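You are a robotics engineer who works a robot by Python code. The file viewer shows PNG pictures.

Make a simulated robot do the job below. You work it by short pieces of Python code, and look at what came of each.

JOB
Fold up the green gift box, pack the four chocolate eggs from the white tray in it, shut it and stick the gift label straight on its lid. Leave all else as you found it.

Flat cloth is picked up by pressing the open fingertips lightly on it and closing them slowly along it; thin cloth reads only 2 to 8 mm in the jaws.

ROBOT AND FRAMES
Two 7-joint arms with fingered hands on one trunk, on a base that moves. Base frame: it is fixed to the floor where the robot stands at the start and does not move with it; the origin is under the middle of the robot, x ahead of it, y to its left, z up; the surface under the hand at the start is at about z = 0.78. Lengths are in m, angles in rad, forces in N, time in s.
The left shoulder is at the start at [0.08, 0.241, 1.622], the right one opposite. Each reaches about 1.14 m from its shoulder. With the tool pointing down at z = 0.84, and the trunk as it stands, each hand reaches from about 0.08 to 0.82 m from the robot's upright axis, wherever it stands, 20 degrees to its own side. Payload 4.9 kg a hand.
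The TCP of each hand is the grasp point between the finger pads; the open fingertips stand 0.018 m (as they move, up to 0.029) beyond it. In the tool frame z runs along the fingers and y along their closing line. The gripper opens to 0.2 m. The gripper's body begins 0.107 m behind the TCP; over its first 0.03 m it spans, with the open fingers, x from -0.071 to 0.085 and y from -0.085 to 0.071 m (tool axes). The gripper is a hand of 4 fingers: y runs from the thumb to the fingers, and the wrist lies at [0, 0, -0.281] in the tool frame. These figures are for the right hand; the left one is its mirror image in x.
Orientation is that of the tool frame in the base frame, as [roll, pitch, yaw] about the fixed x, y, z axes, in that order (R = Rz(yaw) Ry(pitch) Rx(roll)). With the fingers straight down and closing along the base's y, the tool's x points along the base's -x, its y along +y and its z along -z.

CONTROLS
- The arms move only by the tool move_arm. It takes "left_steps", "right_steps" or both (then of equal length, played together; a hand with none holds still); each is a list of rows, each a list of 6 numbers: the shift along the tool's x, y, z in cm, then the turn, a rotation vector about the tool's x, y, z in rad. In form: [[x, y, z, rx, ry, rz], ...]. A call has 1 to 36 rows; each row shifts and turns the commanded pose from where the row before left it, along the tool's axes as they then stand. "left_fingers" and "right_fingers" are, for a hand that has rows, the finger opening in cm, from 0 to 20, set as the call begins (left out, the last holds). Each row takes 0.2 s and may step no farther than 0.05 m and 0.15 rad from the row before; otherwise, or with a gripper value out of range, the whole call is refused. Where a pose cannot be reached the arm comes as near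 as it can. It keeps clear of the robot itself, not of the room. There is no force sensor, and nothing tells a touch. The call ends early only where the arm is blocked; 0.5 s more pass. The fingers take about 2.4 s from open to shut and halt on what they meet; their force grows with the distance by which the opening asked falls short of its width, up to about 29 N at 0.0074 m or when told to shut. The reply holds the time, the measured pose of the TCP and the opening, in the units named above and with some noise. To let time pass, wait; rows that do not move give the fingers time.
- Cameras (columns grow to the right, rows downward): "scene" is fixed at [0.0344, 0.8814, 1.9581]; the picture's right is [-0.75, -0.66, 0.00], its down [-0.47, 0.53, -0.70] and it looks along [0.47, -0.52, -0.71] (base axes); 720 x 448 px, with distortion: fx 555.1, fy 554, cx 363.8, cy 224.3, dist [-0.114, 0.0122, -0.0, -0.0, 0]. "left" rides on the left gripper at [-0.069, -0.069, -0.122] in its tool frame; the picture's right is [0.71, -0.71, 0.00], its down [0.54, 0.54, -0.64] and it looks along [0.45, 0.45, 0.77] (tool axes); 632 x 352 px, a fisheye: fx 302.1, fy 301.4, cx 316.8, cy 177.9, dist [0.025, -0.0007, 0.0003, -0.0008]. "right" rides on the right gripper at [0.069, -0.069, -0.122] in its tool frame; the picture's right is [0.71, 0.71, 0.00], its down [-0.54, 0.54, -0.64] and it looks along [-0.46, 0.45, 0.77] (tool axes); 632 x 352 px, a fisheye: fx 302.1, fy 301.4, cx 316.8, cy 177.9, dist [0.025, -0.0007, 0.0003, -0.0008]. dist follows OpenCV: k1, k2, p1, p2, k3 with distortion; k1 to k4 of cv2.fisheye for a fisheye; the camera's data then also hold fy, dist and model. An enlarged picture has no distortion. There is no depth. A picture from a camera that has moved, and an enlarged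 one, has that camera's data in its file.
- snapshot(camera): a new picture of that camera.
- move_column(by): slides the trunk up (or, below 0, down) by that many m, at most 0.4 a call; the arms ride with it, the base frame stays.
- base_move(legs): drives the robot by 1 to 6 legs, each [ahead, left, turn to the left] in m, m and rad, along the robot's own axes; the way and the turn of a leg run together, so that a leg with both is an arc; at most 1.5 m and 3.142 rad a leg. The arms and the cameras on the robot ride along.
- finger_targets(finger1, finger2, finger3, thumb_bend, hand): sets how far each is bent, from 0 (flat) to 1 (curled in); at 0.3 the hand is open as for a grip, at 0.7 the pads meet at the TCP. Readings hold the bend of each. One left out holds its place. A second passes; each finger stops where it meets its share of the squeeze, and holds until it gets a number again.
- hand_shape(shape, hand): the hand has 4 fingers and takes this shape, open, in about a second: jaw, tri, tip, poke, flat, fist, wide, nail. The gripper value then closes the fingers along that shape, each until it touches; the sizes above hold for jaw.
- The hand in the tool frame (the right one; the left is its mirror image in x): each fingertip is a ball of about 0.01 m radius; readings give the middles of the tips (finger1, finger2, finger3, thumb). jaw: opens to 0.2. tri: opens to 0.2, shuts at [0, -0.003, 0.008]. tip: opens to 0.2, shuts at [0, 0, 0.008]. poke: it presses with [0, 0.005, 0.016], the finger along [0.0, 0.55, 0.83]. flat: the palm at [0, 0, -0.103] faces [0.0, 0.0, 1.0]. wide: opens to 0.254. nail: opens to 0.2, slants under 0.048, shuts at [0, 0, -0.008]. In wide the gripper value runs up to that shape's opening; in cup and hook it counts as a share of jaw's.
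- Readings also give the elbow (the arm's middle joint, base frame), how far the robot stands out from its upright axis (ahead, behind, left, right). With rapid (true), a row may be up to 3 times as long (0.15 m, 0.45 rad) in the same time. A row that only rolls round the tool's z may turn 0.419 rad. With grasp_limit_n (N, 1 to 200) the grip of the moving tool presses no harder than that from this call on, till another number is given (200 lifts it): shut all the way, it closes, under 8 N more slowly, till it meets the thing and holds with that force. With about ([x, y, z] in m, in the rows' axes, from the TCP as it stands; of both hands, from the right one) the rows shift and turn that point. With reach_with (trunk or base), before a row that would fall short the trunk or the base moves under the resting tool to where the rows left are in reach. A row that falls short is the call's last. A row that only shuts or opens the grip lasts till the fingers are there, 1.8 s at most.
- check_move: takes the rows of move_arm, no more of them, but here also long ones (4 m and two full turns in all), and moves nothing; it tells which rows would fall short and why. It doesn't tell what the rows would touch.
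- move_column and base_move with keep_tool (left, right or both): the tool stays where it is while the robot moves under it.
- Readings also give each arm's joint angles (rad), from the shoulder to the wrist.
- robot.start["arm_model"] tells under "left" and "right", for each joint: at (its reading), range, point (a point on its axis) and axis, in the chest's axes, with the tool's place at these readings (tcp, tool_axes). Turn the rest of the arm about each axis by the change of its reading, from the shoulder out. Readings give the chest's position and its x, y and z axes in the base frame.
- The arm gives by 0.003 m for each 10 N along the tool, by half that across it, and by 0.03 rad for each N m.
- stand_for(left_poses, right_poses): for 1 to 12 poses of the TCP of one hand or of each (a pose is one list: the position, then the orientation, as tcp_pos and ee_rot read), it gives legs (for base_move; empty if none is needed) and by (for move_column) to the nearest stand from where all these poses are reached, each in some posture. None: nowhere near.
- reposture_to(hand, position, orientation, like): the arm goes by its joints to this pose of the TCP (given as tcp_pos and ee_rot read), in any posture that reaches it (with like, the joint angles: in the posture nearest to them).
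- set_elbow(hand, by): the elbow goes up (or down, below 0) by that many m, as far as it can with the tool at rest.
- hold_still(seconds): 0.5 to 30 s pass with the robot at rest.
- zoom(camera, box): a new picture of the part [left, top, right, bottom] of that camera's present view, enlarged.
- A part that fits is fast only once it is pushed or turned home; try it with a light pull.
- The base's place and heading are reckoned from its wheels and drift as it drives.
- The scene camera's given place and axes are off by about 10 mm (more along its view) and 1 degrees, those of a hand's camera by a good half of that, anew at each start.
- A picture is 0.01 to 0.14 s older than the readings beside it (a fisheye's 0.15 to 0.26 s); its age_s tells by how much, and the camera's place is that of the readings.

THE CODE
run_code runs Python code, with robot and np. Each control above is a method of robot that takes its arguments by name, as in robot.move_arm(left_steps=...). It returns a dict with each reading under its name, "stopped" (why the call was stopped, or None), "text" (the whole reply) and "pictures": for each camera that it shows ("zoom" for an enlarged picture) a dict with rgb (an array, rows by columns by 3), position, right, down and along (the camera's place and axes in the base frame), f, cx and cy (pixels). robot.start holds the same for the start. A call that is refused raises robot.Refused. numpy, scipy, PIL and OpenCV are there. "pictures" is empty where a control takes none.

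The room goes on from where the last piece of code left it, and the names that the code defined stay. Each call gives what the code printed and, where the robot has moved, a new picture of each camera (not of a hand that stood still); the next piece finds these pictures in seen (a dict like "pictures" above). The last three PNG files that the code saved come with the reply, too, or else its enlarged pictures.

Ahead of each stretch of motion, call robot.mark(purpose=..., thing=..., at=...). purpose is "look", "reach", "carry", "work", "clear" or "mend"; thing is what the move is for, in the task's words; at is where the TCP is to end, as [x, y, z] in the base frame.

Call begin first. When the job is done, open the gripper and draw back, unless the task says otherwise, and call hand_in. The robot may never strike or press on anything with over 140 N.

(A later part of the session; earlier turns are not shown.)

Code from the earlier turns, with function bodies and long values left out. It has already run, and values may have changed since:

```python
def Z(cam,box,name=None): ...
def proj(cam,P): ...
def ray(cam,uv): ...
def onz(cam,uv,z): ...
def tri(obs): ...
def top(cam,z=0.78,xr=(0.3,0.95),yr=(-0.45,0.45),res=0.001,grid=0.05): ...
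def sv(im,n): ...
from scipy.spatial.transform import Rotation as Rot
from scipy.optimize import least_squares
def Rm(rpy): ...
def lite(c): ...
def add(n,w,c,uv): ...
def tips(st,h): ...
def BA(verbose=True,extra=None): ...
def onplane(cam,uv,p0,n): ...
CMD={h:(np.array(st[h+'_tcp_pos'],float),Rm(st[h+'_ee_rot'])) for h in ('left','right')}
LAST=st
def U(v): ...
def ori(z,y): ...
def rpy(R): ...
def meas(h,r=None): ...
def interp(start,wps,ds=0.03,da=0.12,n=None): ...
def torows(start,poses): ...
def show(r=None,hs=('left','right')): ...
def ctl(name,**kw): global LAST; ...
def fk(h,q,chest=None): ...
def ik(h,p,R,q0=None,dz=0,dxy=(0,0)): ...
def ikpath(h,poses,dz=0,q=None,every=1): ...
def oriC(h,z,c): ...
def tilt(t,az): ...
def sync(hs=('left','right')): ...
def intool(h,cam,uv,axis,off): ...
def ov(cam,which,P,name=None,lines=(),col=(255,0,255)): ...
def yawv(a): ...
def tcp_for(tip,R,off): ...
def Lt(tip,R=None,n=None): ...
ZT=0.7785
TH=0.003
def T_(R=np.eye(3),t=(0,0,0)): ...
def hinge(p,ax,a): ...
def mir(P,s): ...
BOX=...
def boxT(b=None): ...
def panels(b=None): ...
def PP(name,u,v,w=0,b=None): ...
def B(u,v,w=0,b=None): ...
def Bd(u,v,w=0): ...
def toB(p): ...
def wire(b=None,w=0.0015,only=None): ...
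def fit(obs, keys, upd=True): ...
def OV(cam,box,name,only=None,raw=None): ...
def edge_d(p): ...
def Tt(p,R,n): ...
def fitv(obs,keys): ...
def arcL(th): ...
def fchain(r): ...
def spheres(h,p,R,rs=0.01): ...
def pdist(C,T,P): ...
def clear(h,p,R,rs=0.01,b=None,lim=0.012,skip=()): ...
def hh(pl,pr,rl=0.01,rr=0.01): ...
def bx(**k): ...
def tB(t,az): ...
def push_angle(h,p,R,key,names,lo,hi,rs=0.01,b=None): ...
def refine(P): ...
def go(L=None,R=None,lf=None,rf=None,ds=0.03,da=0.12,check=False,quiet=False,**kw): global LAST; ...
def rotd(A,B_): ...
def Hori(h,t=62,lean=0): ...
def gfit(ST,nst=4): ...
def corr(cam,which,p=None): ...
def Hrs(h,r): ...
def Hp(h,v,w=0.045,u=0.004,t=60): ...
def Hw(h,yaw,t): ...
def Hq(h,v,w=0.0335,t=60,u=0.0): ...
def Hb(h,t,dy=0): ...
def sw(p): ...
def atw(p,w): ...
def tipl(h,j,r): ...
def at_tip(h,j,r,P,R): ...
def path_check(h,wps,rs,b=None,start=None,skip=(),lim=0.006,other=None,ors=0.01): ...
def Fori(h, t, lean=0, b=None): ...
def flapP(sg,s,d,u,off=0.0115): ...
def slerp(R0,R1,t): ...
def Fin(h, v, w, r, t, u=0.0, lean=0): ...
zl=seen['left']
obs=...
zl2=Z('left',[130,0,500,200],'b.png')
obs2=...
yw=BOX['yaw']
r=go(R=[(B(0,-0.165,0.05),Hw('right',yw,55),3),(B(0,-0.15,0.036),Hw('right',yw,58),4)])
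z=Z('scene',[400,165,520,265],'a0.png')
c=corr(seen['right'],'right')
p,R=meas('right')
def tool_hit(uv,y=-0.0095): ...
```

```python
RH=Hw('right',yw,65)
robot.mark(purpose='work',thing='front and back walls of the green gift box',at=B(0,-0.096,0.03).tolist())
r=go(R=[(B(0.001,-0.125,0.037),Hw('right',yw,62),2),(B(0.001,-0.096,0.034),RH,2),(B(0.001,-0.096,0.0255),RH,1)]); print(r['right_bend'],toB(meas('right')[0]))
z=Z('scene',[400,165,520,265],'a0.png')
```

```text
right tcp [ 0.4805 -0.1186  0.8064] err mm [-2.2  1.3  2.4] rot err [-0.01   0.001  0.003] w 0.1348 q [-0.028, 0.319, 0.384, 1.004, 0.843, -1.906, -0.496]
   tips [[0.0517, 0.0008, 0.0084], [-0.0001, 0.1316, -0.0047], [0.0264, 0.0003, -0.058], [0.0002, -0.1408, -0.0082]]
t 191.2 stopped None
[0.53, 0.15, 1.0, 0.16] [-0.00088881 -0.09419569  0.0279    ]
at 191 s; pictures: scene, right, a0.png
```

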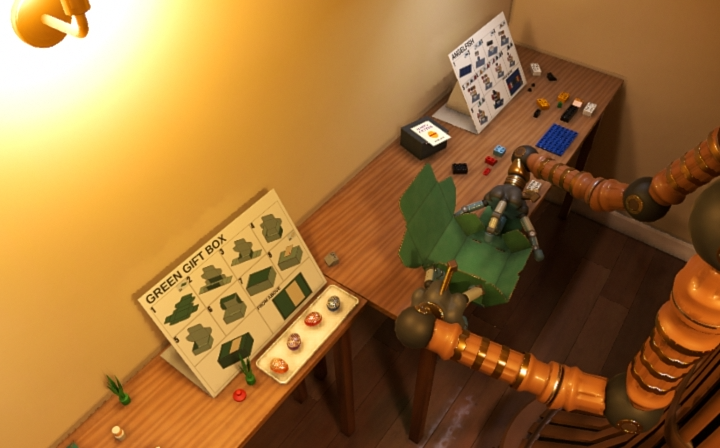

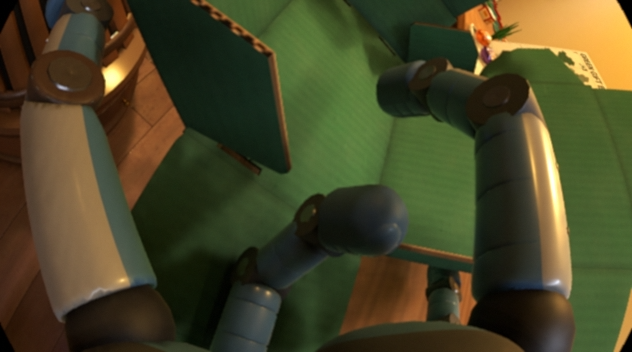

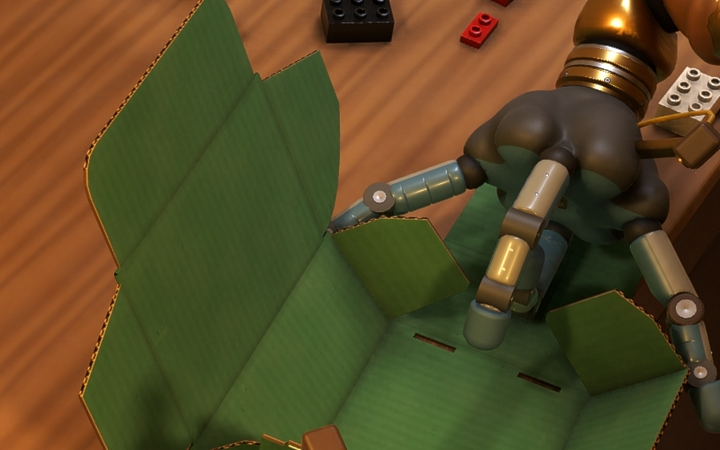

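```python
r=go(R=[(B(0.002,-0.096,0.022),RH,1)]); print(toB(meas('right')[0]))
r=ctl('finger_targets',hand='right',finger2=0.41,thumb_bend=0.41); show(r,('right',)); print(r['right_bend'])
r=ctl('hold_still',seconds=0.7); show(r,('right',)); print(r['right_bend'])
z=Z('scene',[380,165,520,315],'a0.png'); zl2=Z('left',[130,0,500,200],'b.png')
```

```text
right tcp [ 0.4818 -0.1175  0.8055] err mm [-1.9  2.2  5. ] rot err [-0.02  -0.    -0.001] w 0.1348 q [-0.028, 0.319, 0.382, 1.004, 0.836, -1.897, -0.496]
   tips [[0.0517, 0.0008, 0.0084], [-0.0001, 0.1316, -0.0047], [0.0269, -0.0005, -0.0587], [0.0002, -0.1408, -0.0082]]
t 191.9 stopped None
[ 0.00062245 -0.09341076  0.027     ]
right tcp [ 0.4813 -0.1168  0.8059] err mm [-2.4  2.9  5.4] rot err [-0.029 -0.003 -0.001] w 0.0784 q [-0.033, 0.314, 0.382, 1.019, 0.836, -1.895, -0.487]
   tips [[0.0517, 0.0008, 0.0084], [0.0, 0.0893, 0.011], [0.0247, -0.0002, -0.0615], [0.0001, -0.0778, 0.0066]]
t 193.2 stopped None
[0.53, 0.38, 1.0, 0.45]
right tcp [ 0.4814 -0.1184  0.8045] err mm [-2.3  1.3  4. ] rot err [-0.021  0.     0.003] w 0.0848 q [-0.026, 0.321, 0.382, 1.0, 0.833, -1.897, -0.497]
   tips [[0.0517, 0.0008, 0.0084], [-0.0002, 0.0858, 0.0099], [0.0282, 0.0006, -0.0563], [-0.0003, -0.0856, 0.0103]]
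t 193.9 stopped None
[0.53, 0.39, 1.0, 0.43]
at 194 s; pictures: scene, right, a0.png, b.png
```

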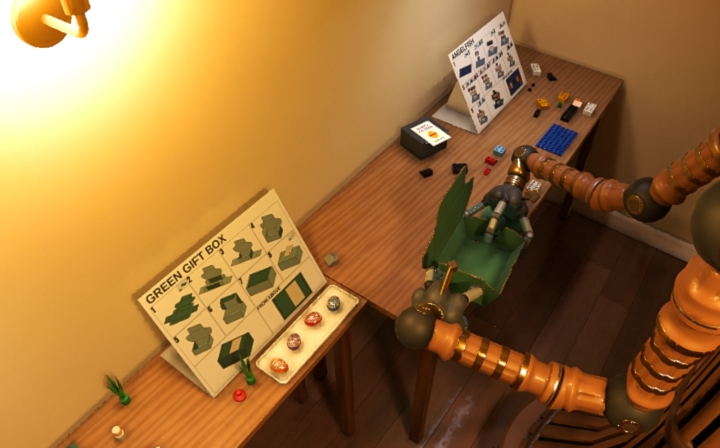

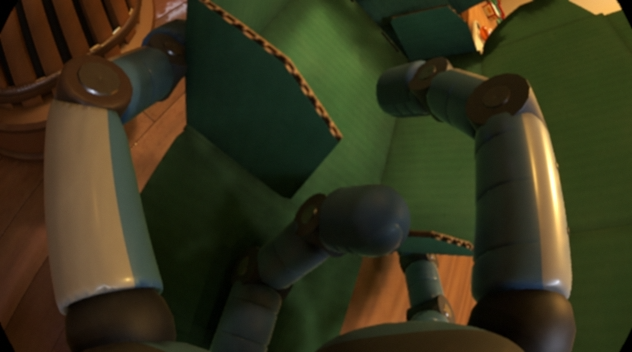

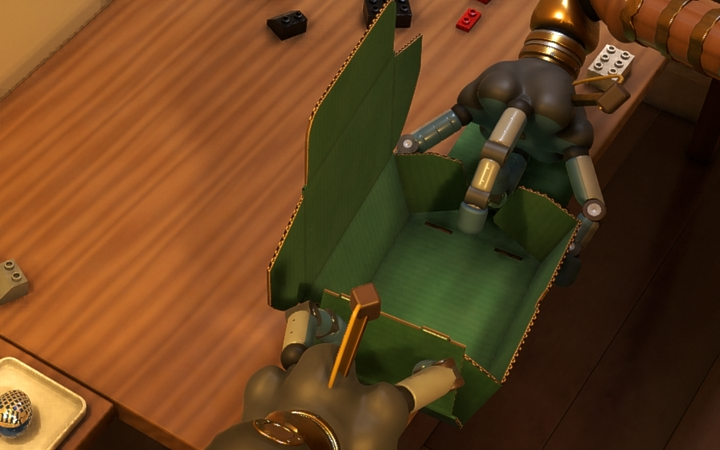

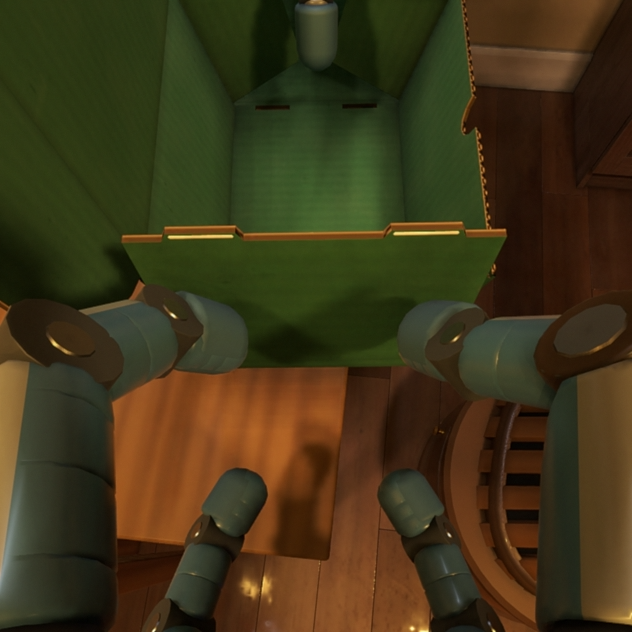

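```python
obs=[('scene',z,(439,227),'base',(0.035,-0.102,0.003)),('scene',z,(508.5,254),'base',(-0.035,-0.102,0.003)),('scene',z,(579,223),'front',(-0.1425,-0.1052)),('scene',z,(503,381),'front',(-0.1425,0.1052)),
('scene',z,(394,154),'back',(0.143,-0.1052)),('scene',z,(518,186),'eFR',(-0.126,-0.167)),('scene',z,(459,162),'eBR',(0.126,-0.167)),('scene',z,(394,55),'lid',(0.275,-0.0975)),('scene',z,(303,190),'lid',(0.275,0.0975)),
('left',zl2,(273,107),'base',(0.035,-0.102,0.003)),('left',zl2,(360,106),'base',(-0.035,-0.102,0.003)),('left',zl2,(465,130),'front',(-0.134,0))]
BOX.update(front=75,back=75)
fit(obs,['x','y','yaw','front','back','eFR','eBR','lid'])
ov(z,'scene',[],'a.png',wire()); ov(seen['right'],'right',[],'c.png',wire()); ov(zl2,'left',[],'b.png',wire())
print(np.round([toB(t) for t in tips(LAST,'right')],4))
```

```text
{'x': 0.459, 'y': -0.0257, 'yaw': 13.4817, 'front': 73.8314, 'back': 69.2236, 'eFR': 75.1423, 'eBR': 72.4612, 'lid': 15.1086} res mm [ 0.3  0.7  0.8 -0.4  0.2 -1.9  0.4  3.5 -1.6  1.5  1.6  1.6  0.9  0.1 -0.9 -3.2  1.6  0.8 -0.4 -0.4  0.5 -2.  -3.4  1.7]
[[ 0.0014 -0.065   0.0687]
 [ 0.086  -0.0873  0.021 ]
 [ 0.0007 -0.1334  0.0761]
 [-0.0854 -0.0855  0.0216]]
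at 194 s; pictures: a.png, c.png, b.png
```

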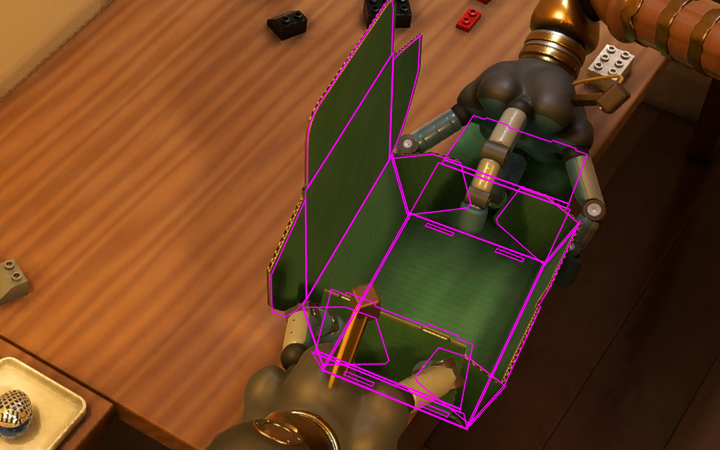

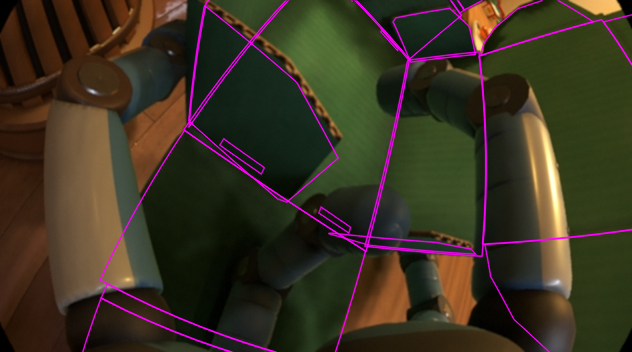

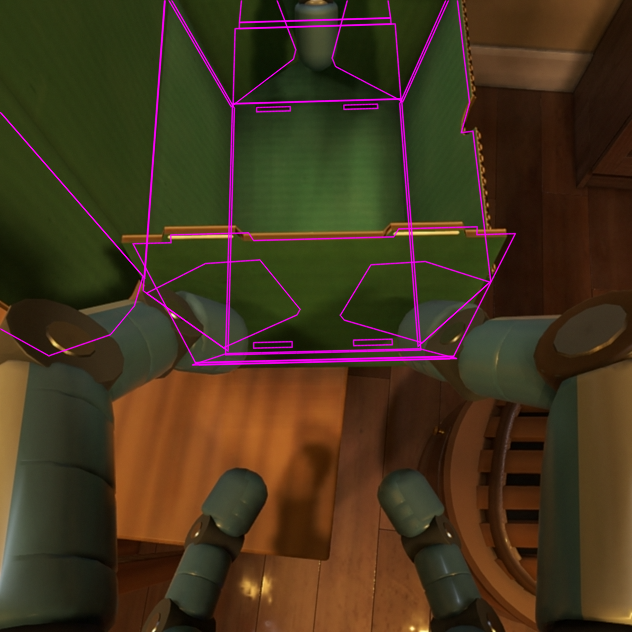

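```python
BOX.update(x=0.4608,y=-0.0265,yaw=12.7)
r=ctl('finger_targets',hand='right',finger2=0.44,thumb_bend=0.44); show(r,('right',)); print(r['right_bend'])
z=Z('scene',[380,165,520,315],'a0.png'); zl2=Z('left',[130,0,500,200],'b.png')
BOX.update(front=87,back=87); ov(z,'scene',[],'a.png',wire()); ov(zl2,'left',[],'c.png',wire())
```

```text
right tcp [ 0.4843 -0.1185  0.8045] err mm [0.6 1.2 4. ] rot err [-0.026 -0.005  0.001] w 0.0801 q [-0.026, 0.323, 0.38, 1.002, 0.831, -1.895, -0.499]
   tips [[0.0517, 0.0008, 0.0084], [0.0003, 0.0816, 0.0082], [0.0268, 0.0002, -0.0597], [0.0006, -0.0793, 0.0081]]
t 195.6 stopped None
[0.53, 0.41, 1.0, 0.43]
at 196 s; pictures: scene, b.png, a.png, c.png
```

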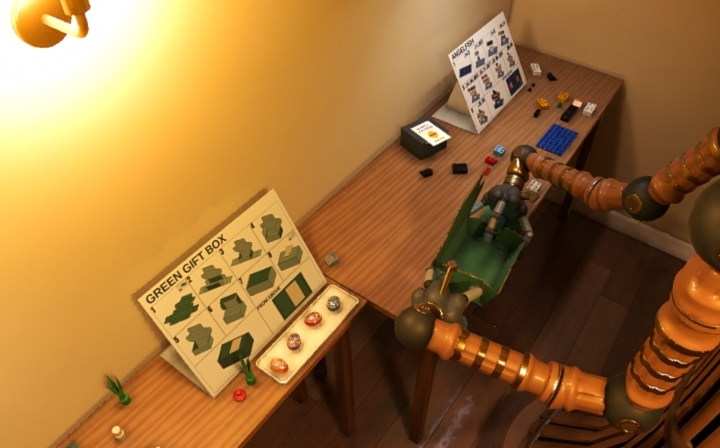

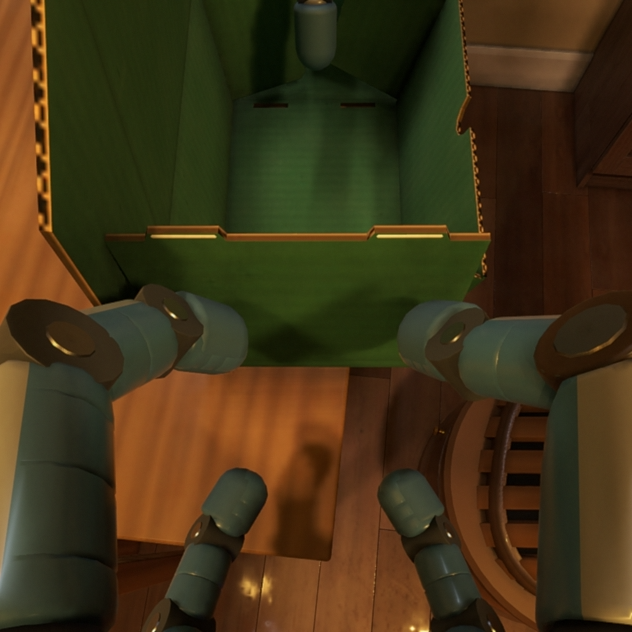

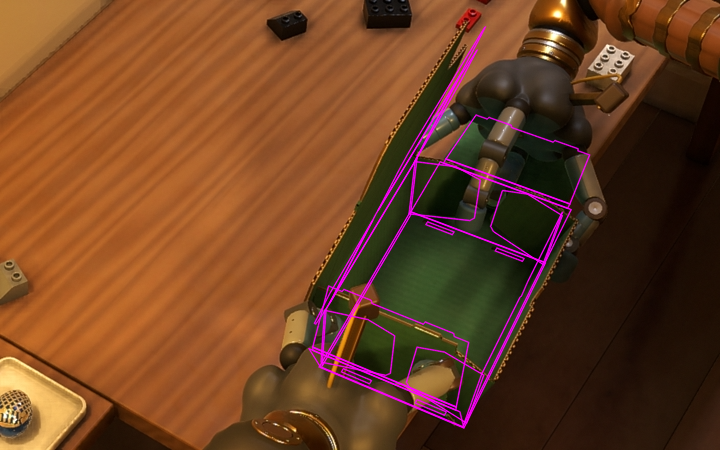

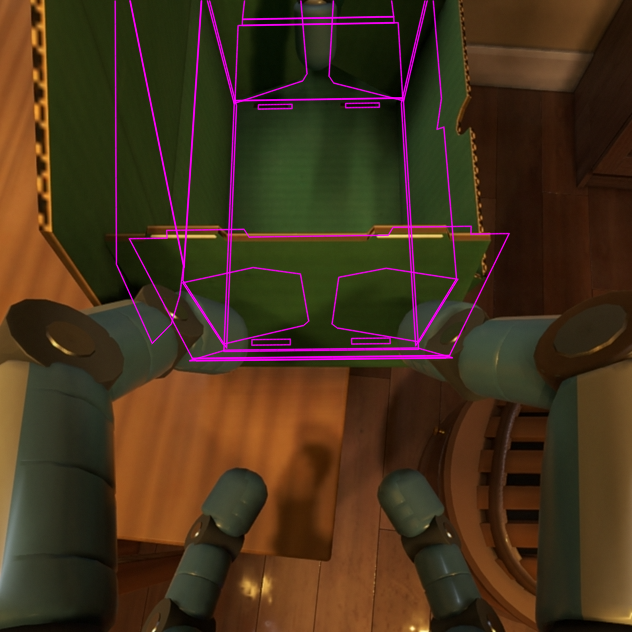

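```python
sv(z['rgb'],'a0.png'); zr=robot.snapshot(camera='right')['pictures']['right']; zl3=Z('left',[0,0,400,250],'b.png'); sv(zr['rgb'],'c.png')
```

```text
at 196 s; pictures: a0.png, b.png, c.png
```

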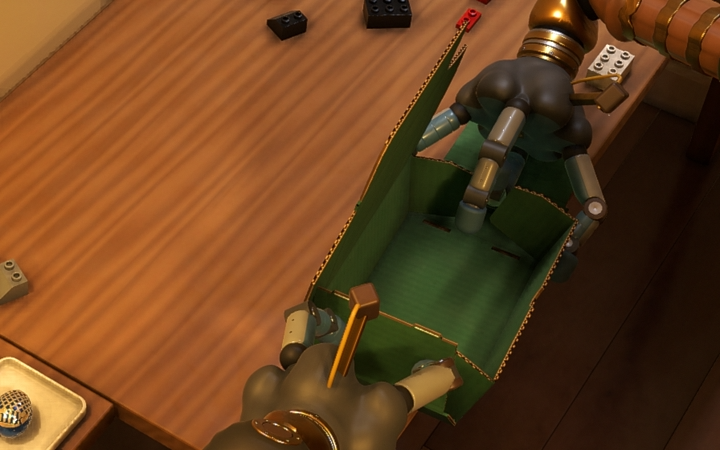

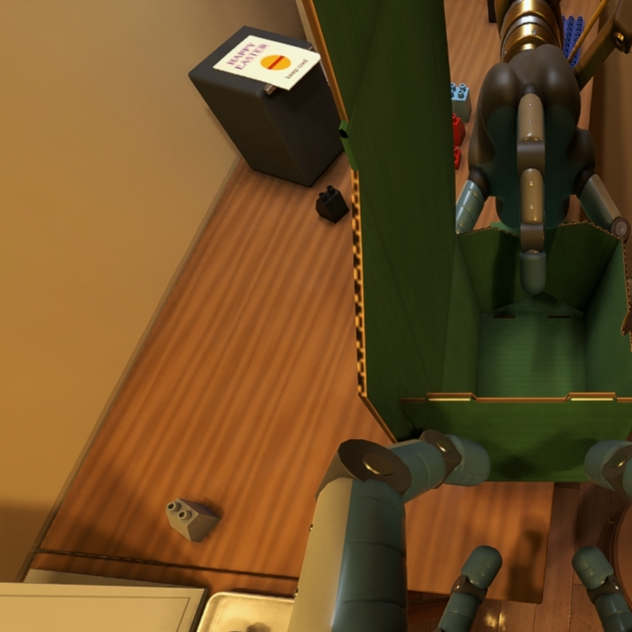

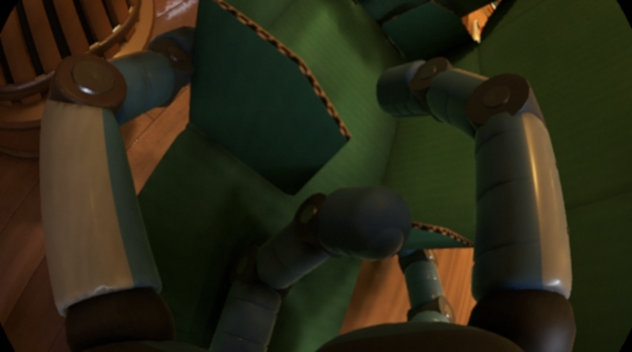

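```python
obs=[('scene',z,(505,253),'base',(-0.035,-0.102,0.003)),('scene',z,(577,220),'front',(-0.1425,-0.1052)),('scene',z,(497,379),'front',(-0.1425,0.1052)),
('scene',z,(415,156),'back',(0.143,-0.1052)),('scene',z,(516,188),'eFR',(-0.126,-0.167)),('scene',z,(356,205),'lid',(0.275,0.0975)),('scene',z,(427,331),'bL',(-0.035,0.272,0)),('scene',z,(457,424),'sL',(-0.0675,0.1085,-0.0015)),
('left',zl2,(271,105),'base',(0.035,-0.102,0.003)),('left',zl2,(357,104),'base',(-0.035,-0.102,0.003)),('left',zl2,(459,130),'front',(-0.134,0)),('left',zl2,(185,232),'bL',(0.035,0.272,0)),('left',zl2,(409,232),'bL',(-0.035,0.272,0)),('left',zl2,(322,366),'sL',(0,0.187,-0.0015)),
('left',zl2,(48,229),'wL',(0.243,0.167)),('left',zl3,(357,172),'lid',(0.275,0.0975)),('right',zr,(349,138),'eFR',(-0.126,-0.167)),('right',zr,(472,246),'back',(0.143,-0.1052)),('right',zr,(191,124),'base',(-0.068,-0.1052,0.003))]
BOX.update(front=78,back=85)
fit(obs,['x','y','yaw','front','back','eFR','lid','sL','bL'])
ov(z,'scene',[],'a.png',wire()); ov(zl2,'left',[],'c.png',wire()); ov(zr,'right',[],'b.png',wire())
print(np.round([toB(t) for t in tips(LAST,'right')],4)); print(np.round([toB(t) for t in tips(LAST,'left')],4))
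print([np.round(toB(PP('wL',u,v)),3) for u,v in ((.168,.142),(.2,.167),(.243,.167))],[np.round(toB(PP('bL',u,v)),3) for u,v in ((.064,.1937),(.06,.269))])
```

```text
{'x': 0.4648, 'y': -0.0268, 'yaw': 12.0167, 'front': 72.6559, 'back': 82.5051, 'eFR': 80.475, 'lid': 18.2278, 'sL': 59.4026, 'bL': 20.0469} res mm [ 1.9 -1.5  0.7  0.7 -1.1  2.8 -6.1 -1.1  0.3  0.8  3.3  0.5  3.1 -2.9 -0.6  2.8  0.1 -2.6  1.9 -2.1 -2.3  2.   0.7  1.7  1.6  1.4 -6.7 -0.2  3.8  9.3 -1.4
 -8.3 -0.2  0.4  2.4  1.4 -0.3 -2.5]
[[ 0.0003 -0.0632  0.0685]
 [ 0.0814 -0.0851  0.0225]
 [ 0.0008 -0.1352  0.0766]
 [-0.0795 -0.0874  0.023 ]]
[[ 0.0297  0.168   0.1284]
 [ 0.0296  0.2144  0.0703]
 [-0.0443  0.2128  0.0687]
 [-0.0437  0.1662  0.1278]]
[array([0.074, 0.142, 0.1  ]), array([0.068, 0.167, 0.132]), array([0.06 , 0.167, 0.174])] [array([0.064, 0.15 , 0.076]), array([0.06 , 0.144, 0.151])]
at 196 s; pictures: a.png, c.png, b.png
```

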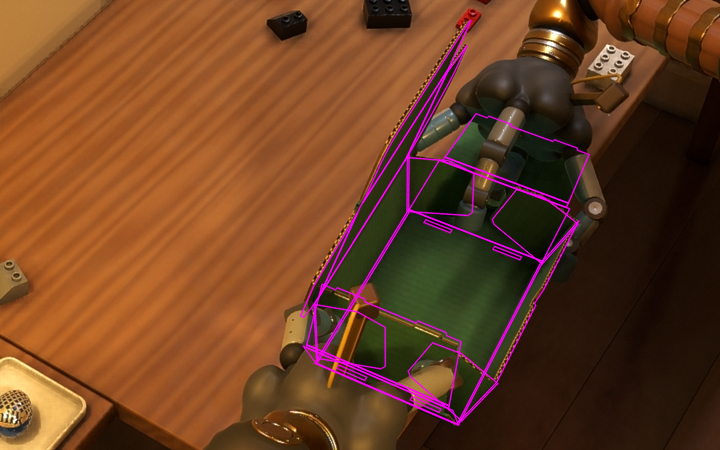

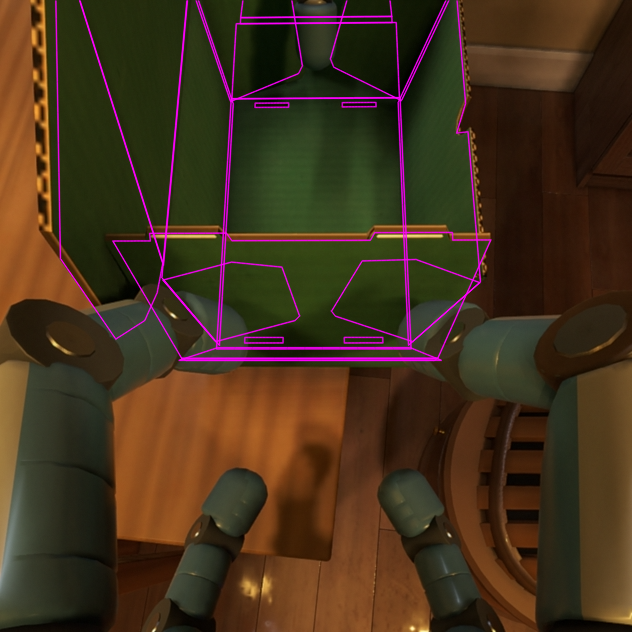

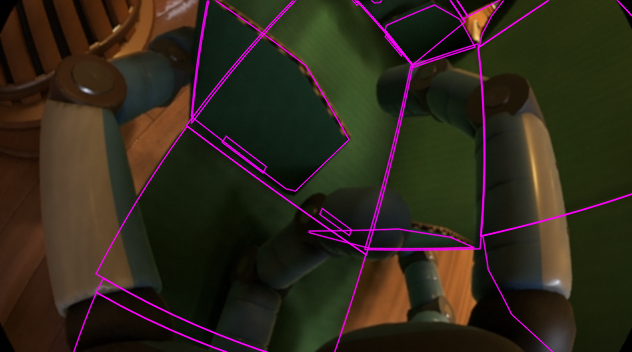

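```python
def boxT(b=None):
    b=b or BOX
    R=Rot.from_euler('z',b['yaw'],degrees=True).as_matrix()@Rot.from_euler('xy',[b.get('roll',0),-b['pitch']],degrees=True).as_matrix()
    return T_(R,(b['x'],b['y'],ZT+TH/2+b.get('z',0)))
BOX.update(roll=0,z=0,pitch=0)
def fit(obs,keys,upd=True):
    def f(x):
        b=dict(BOX); b.update(dict(zip(keys,x))); pn=panels(b); r=[]
        for w,c,uv,n,q in obs:
            q=list(q)+[0.0015]*(3-len(q)); P=(pn[n][0]@np.array(q+[1]))[:3]; cc=corr(c,w)
            r+=list((proj(cc,P)-np.array(uv))/c['f']*np.linalg.norm(P-cc['position'])*1000)
        return np.array(r)
    s=least_squares(f,[BOX[k] for k in keys],x_scale=[0.001 if k in ('x','y','z') else 0.5 for k in keys],loss='soft_l1',f_scale=1.5)
    print(dict(zip(keys,np.round(s.x,4).tolist())),'res mm',np.round(s.fun,1).reshape(-1,2).tolist())
    if upd: BOX.update(dict(zip(keys,s.x.tolist())))
fit(obs,['x','y','z','pitch','roll','yaw','front','back','eFR','lid','sL','bL'])
ov(z,'scene',[],'a.png',wire()); ov(zl2,'left',[],'c.png',wire()); ov(zl3,'left',[],'b.png',wire())
```

```text
{'x': 0.465, 'y': -0.0275, 'z': -0.0015, 'pitch': -1.0255, 'roll': 0.1326, 'yaw': 12.4003, 'front': 71.2921, 'back': 84.831, 'eFR': 81.4312, 'lid': 15.2559, 'sL': 59.1077, 'bL': 21.1091} res mm [[1.3, -1.6], [0.7, 0.1], [0.5, 2.3], [-5.4, 1.0], [-0.2, 0.8], [2.2, 0.6], [2.0, -4.4], [0.6, 2.3], [-0.4, 0.3], [0.7, -1.5], [-2.1, 1.0], [-0.4, 2.1], [-0.8, 0.2], [-6.9, -0.1], [5.4, 10.0], [-1.6, -4.2], [-0.1, 0.8], [-0.7, 1.6], [-0.5, -0.9]]
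at 196 s; pictures: a.png, c.png, b.png
```

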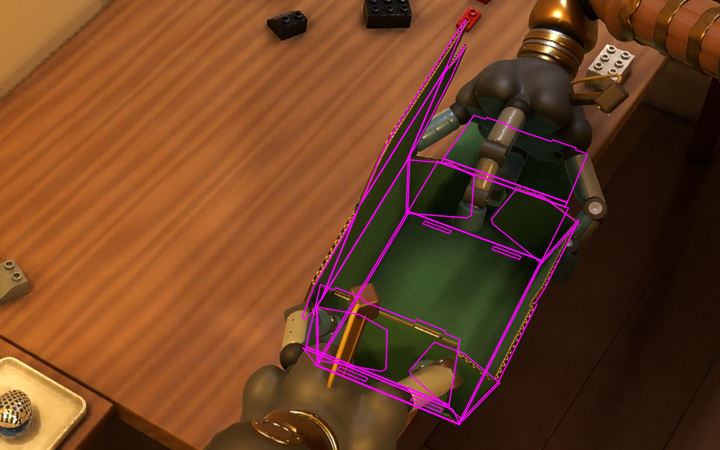

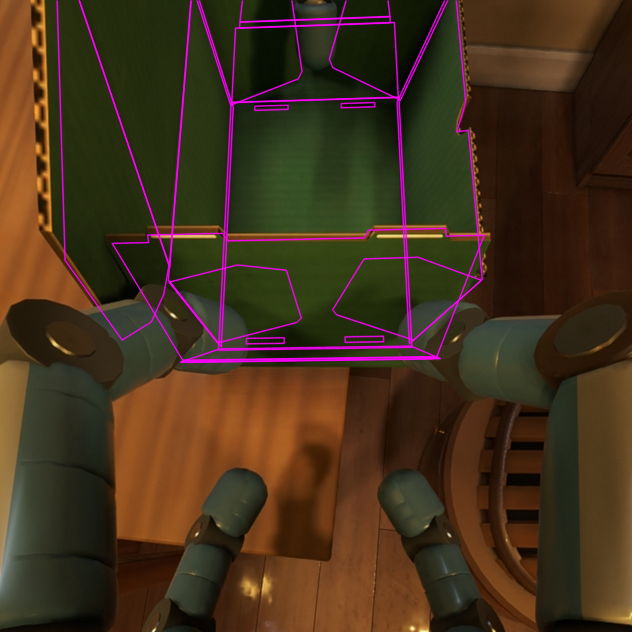

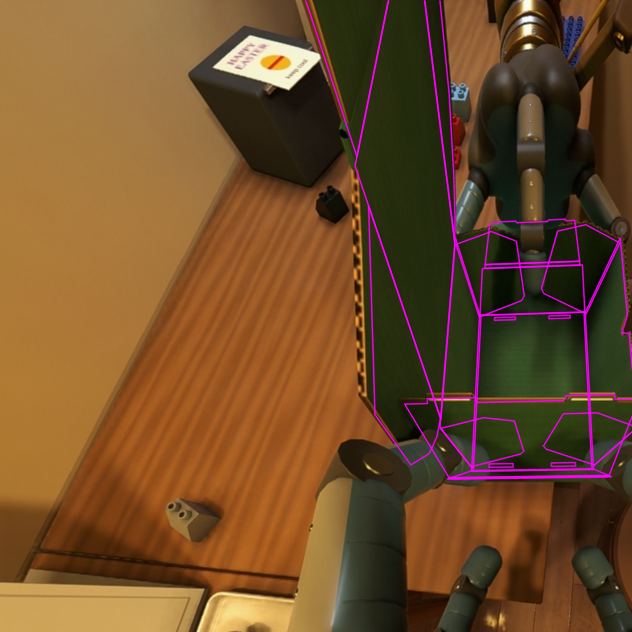

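```python
za=Z('scene',[485,215,545,275],'a.png'); zb=Z('right',[100,0,260,160],'b.png'); zc=Z('left',[330,0,500,120],'c.png')
im=ov(za,'scene',list(tips(LAST,'right')),'a1.png',wire(only=('front','base','eFR')))
sv(za['rgb'],'a.png'); sv(zb['rgb'],'b.png'); sv(im,'c.png')
```

```text
at 196 s; pictures: a.png, b.png, c.png
```

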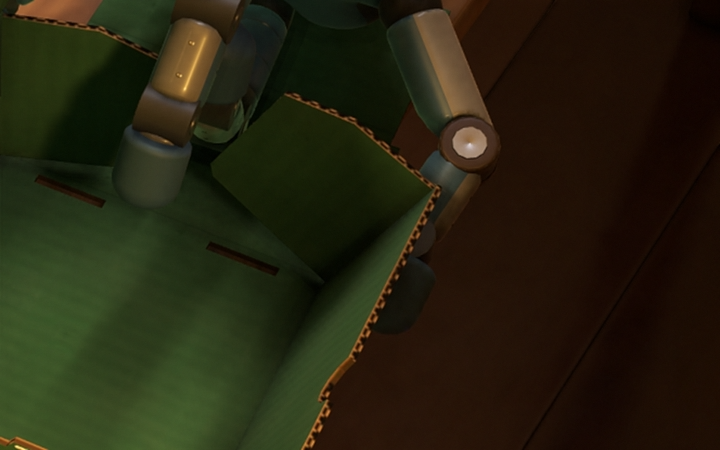

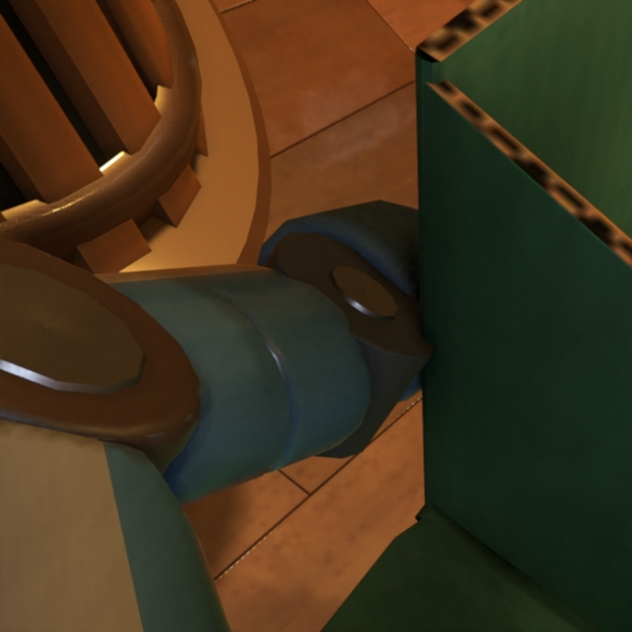

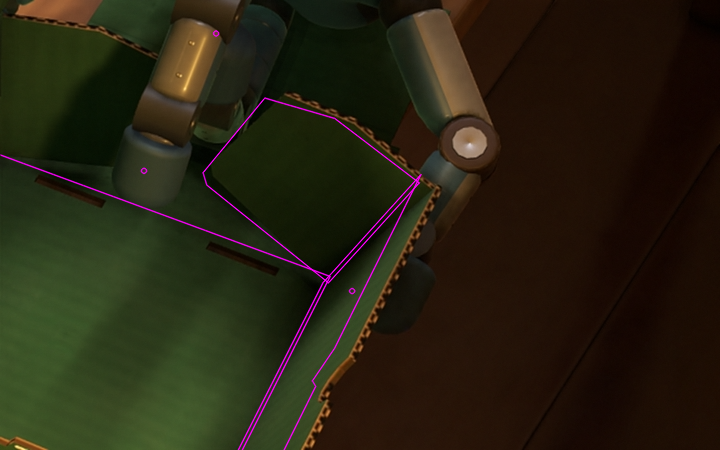

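```python
s=robot.snapshot(camera='scene'); print(s['text'][:1500]); print(s.keys())
```

```text
taken
dict_keys(['stopped', 'text', 'taken', 'pictures'])
at 196 s; pictures: none, as the robot has not moved
```

```python
for k in range(2):
    r=ctl('hold_still',seconds=0.5); print(r['t'],r['right_bend'],np.round(r['right_fingertips'],4).tolist(),r['right_tcp_pos'])
za=Z('scene',[485,215,545,275]); ov(za,'scene',list(tips(LAST,'right')),'a1.png',wire(only=('front','base','eFR')))
```

```text
196.3 [0.53, 0.4, 1.0, 0.47] [[0.0517, 0.0008, 0.0084], [-0.0001, 0.0839, 0.0082], [0.0266, 0.0023, -0.0595], [0.0003, -0.0675, 0.0091]] [0.4819, -0.1188, 0.8063]
196.9 [0.53, 0.41, 1.0, 0.45] [[0.0517, 0.0008, 0.0084], [-0.0008, 0.0827, 0.0083], [0.0259, 0.0016, -0.0585], [-0.0007, -0.0724, 0.0074]] [0.4836, -0.1178, 0.8045]
at 197 s; pictures: scene, right, a1.png
```

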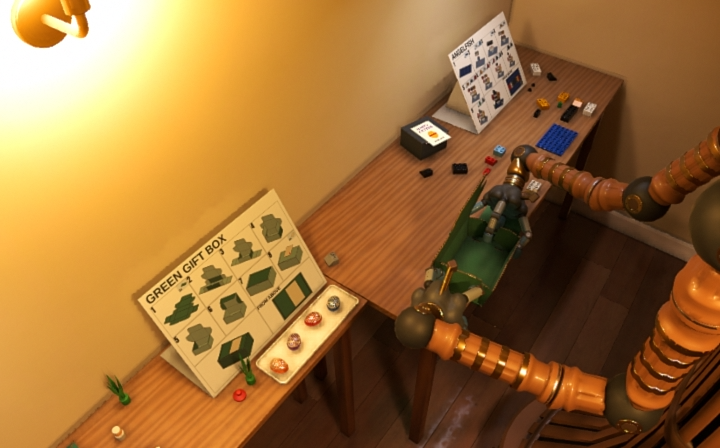

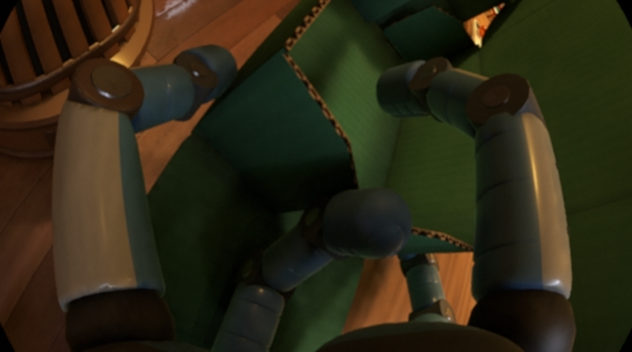

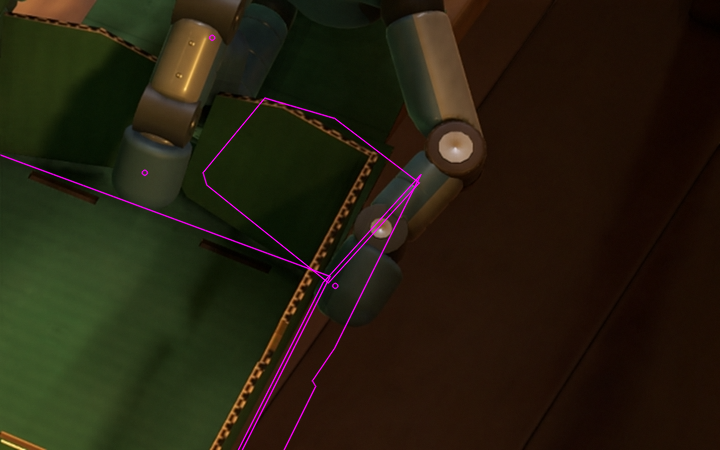

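```python
r=ctl('finger_targets',hand='right',thumb_bend=0.432); print(r['t'],r['right_bend'],np.round(r['right_fingertips'],4).tolist(),r['right_tcp_pos'])
r=ctl('hold_still',seconds=0.5); print(r['t'],r['right_bend'],np.round(r['right_fingertips'],4).tolist(),r['right_tcp_pos'])
za=Z('scene',[485,215,545,275]); ov(za,'scene',list(tips(LAST,'right')),'a1.png',wire(only=('front','base','eFR')))
z=Z('scene',[380,165,520,315],'a0.png'); zl2=Z('left',[130,0,500,200],'b.png')
```

```text
199.4 [0.53, 0.41, 1.0, 0.47] [[0.0517, 0.0008, 0.0084], [-0.0007, 0.0832, 0.007], [0.0271, 0.0033, -0.0578], [-0.0004, -0.0693, 0.009]] [0.4811, -0.119, 0.8041]
199.9 [0.53, 0.42, 1.0, 0.44] [[0.0517, 0.0008, 0.0084], [-0.0005, 0.0798, 0.007], [0.0258, -0.0006, -0.0576], [-0.0001, -0.0749, 0.0085]] [0.4838, -0.1187, 0.8074]
at 200 s; pictures: scene, right, a1.png, a0.png, b.png
```

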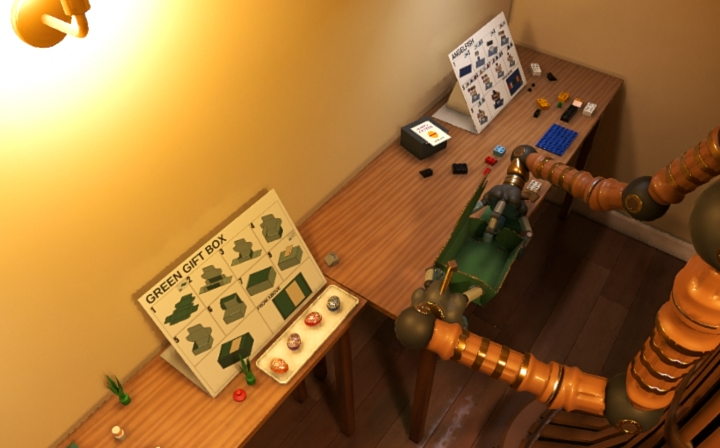

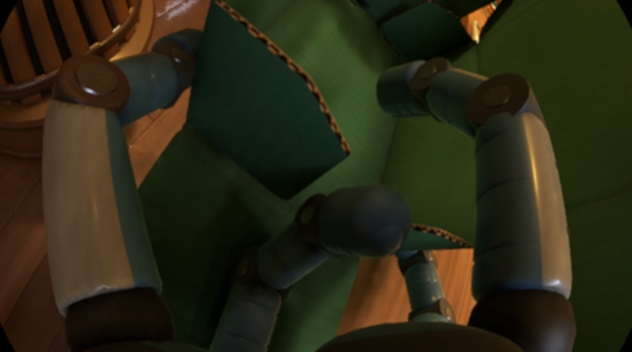

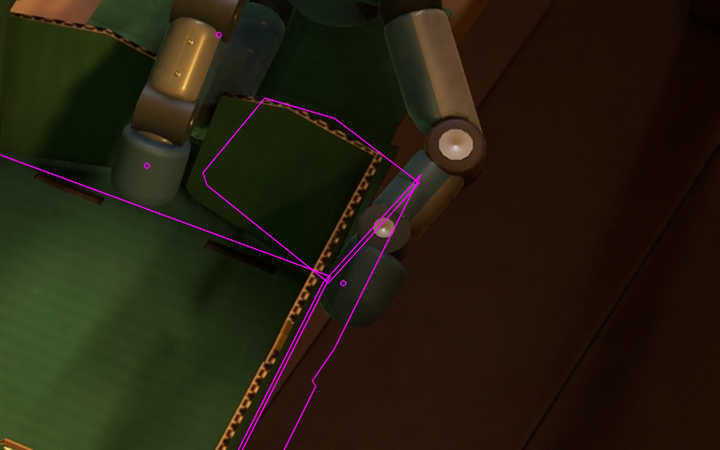

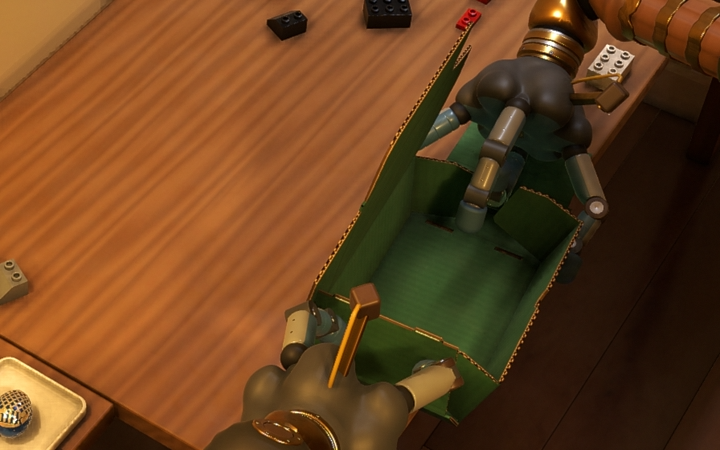

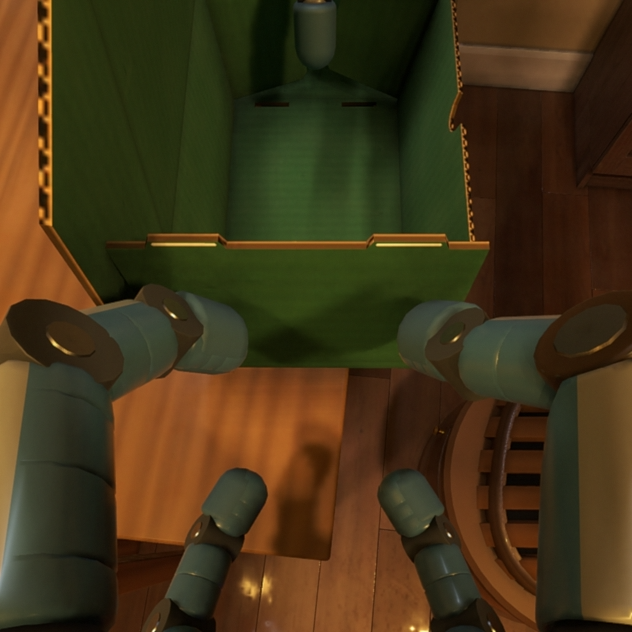

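```python
r=go(R=[CMD['right']+(1,)],grasp_limit_n=7,quiet=True); print(r['t'],r['right_bend'],np.round(r['right_fingertips'],4).tolist(),r['right_tcp_pos'])
r=ctl('hold_still',seconds=0.5); print(r['t'],r['right_bend'],np.round(r['right_fingertips'],4).tolist(),r['right_tcp_pos'])
ims=[Z('scene',[485,215,545,275])['rgb'][:, 150:550] for k in range(4)]; sv(np.hstack(ims),'a1.png')
zl2=Z('left',[130,0,500,200],'b.png')
```

```text
200.9 [0.53, 0.42, 1.0, 0.44] [[0.0517, 0.0008, 0.0084], [-0.0004, 0.0796, 0.0067], [0.026, 0.0015, -0.0602], [-0.0001, -0.0749, 0.0085]] [0.4816, -0.1186, 0.8045]
201.5 [0.53, 0.42, 1.0, 0.44] [[0.0517, 0.0008, 0.0084], [-0.0004, 0.0796, 0.0067], [0.0271, 0.0006, -0.061], [-0.0001, -0.0749, 0.0085]] [0.4818, -0.1185, 0.8045]
at 202 s; pictures: scene, right, a1.png, b.png
```

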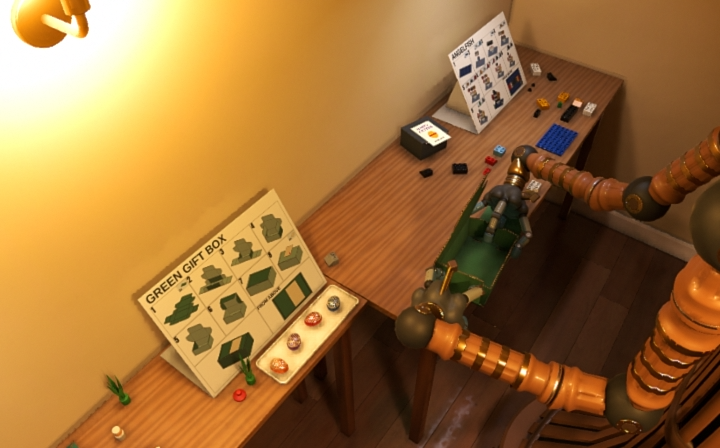

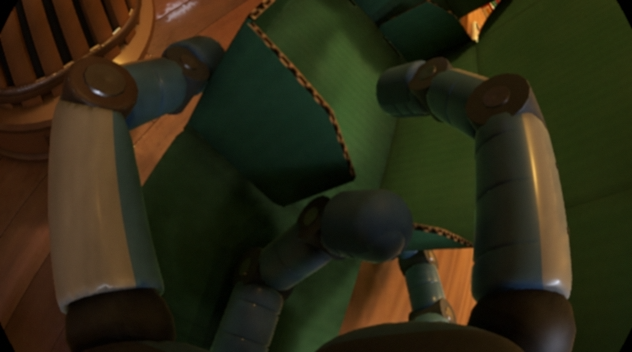

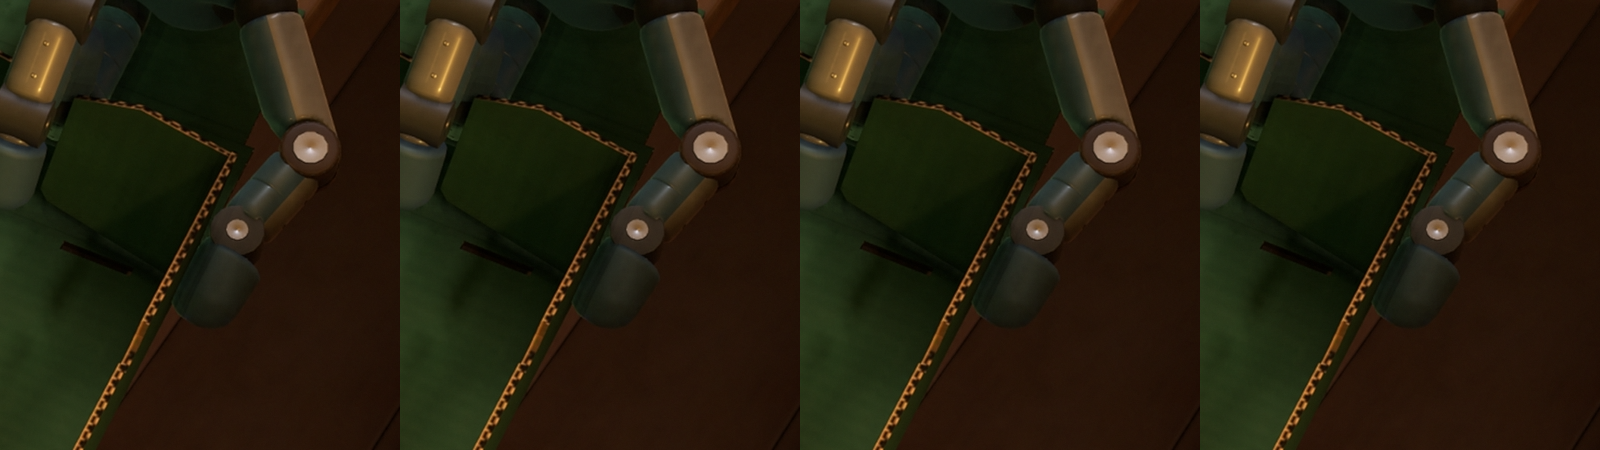

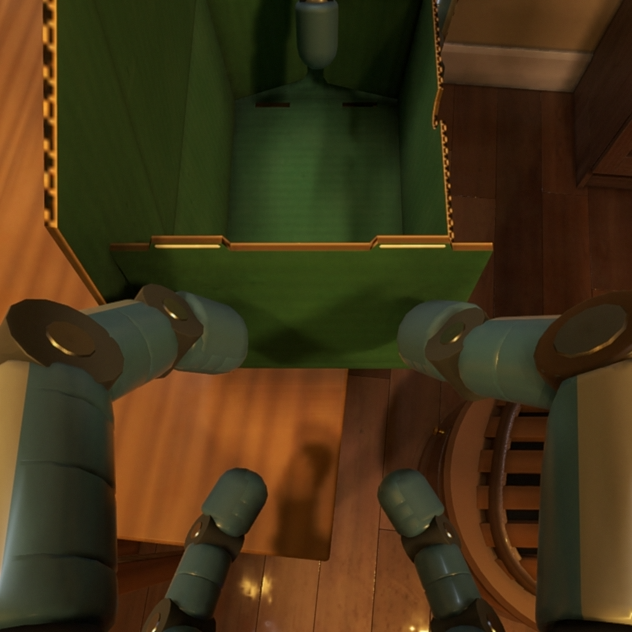

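```python
z=Z('scene',[380,165,520,315],'a0.png'); zr=seen['right']
BOX.update(z=0,pitch=0,roll=0,front=86,back=85)
obs=[('left',zl2,(273,105),'base',(0.035,-0.102,0.003)),('left',zl2,(359,104),'base',(-0.035,-0.102,0.003)),('left',zl2,(434,123),'front',(-0.134,0)),('left',zl2,(189,241),'bL',(0.035,0.272,0)),('left',zl2,(413,241),'bL',(-0.035,0.272,0)),('left',zl2,(320,368),'sL',(0,0.187,-0.0015)),
('right',zr,(353,178),'eFR',(-0.126,-0.167)),('right',zr,(472,246),'back',(0.143,-0.1052)),('right',zr,(187,129),'base',(-0.068,-0.1052,0.003)),('right',zr,(249,21),'front',(-0.1425,-0.1052)),('left',zl2,(55,226),'wL',(0.243,0.167))]
fit(obs,['x','y','yaw','front','back','eFR','sL','bL'])
ov(z,'scene',[],'a.png',wire()); ov(zl2,'left',[],'c.png',wire()); ov(zr,'right',[],'b.png',wire())
print(np.round([toB(t) for t in tips(LAST,'right')],4)); print(np.round([toB(t) for t in tips(LAST,'left')],4))
```

```text
{'x': 0.4638, 'y': -0.0284, 'yaw': 11.9652, 'front': 85.0289, 'back': 83.7642, 'eFR': 81.1741, 'sL': 57.7225, 'bL': 21.7233} res mm [[-0.3, -3.1], [1.3, -2.7], [1.1, 3.2], [0.4, 0.1], [0.8, -0.1], [-4.8, 0.0], [-0.0, -0.0], [0.9, 3.1], [1.6, -1.7], [0.3, 3.7], [0.3, 7.8]]
[[-0.0006 -0.0616  0.0688]
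 [ 0.0784 -0.0846  0.0223]
 [ 0.0006 -0.1348  0.0771]
 [-0.0761 -0.0856  0.0225]]
[[ 0.0313  0.1705  0.1296]
 [ 0.0313  0.2168  0.0714]
 [-0.0426  0.2152  0.0698]
 [-0.0421  0.1688  0.129 ]]
at 202 s; pictures: a.png, c.png, b.png
```

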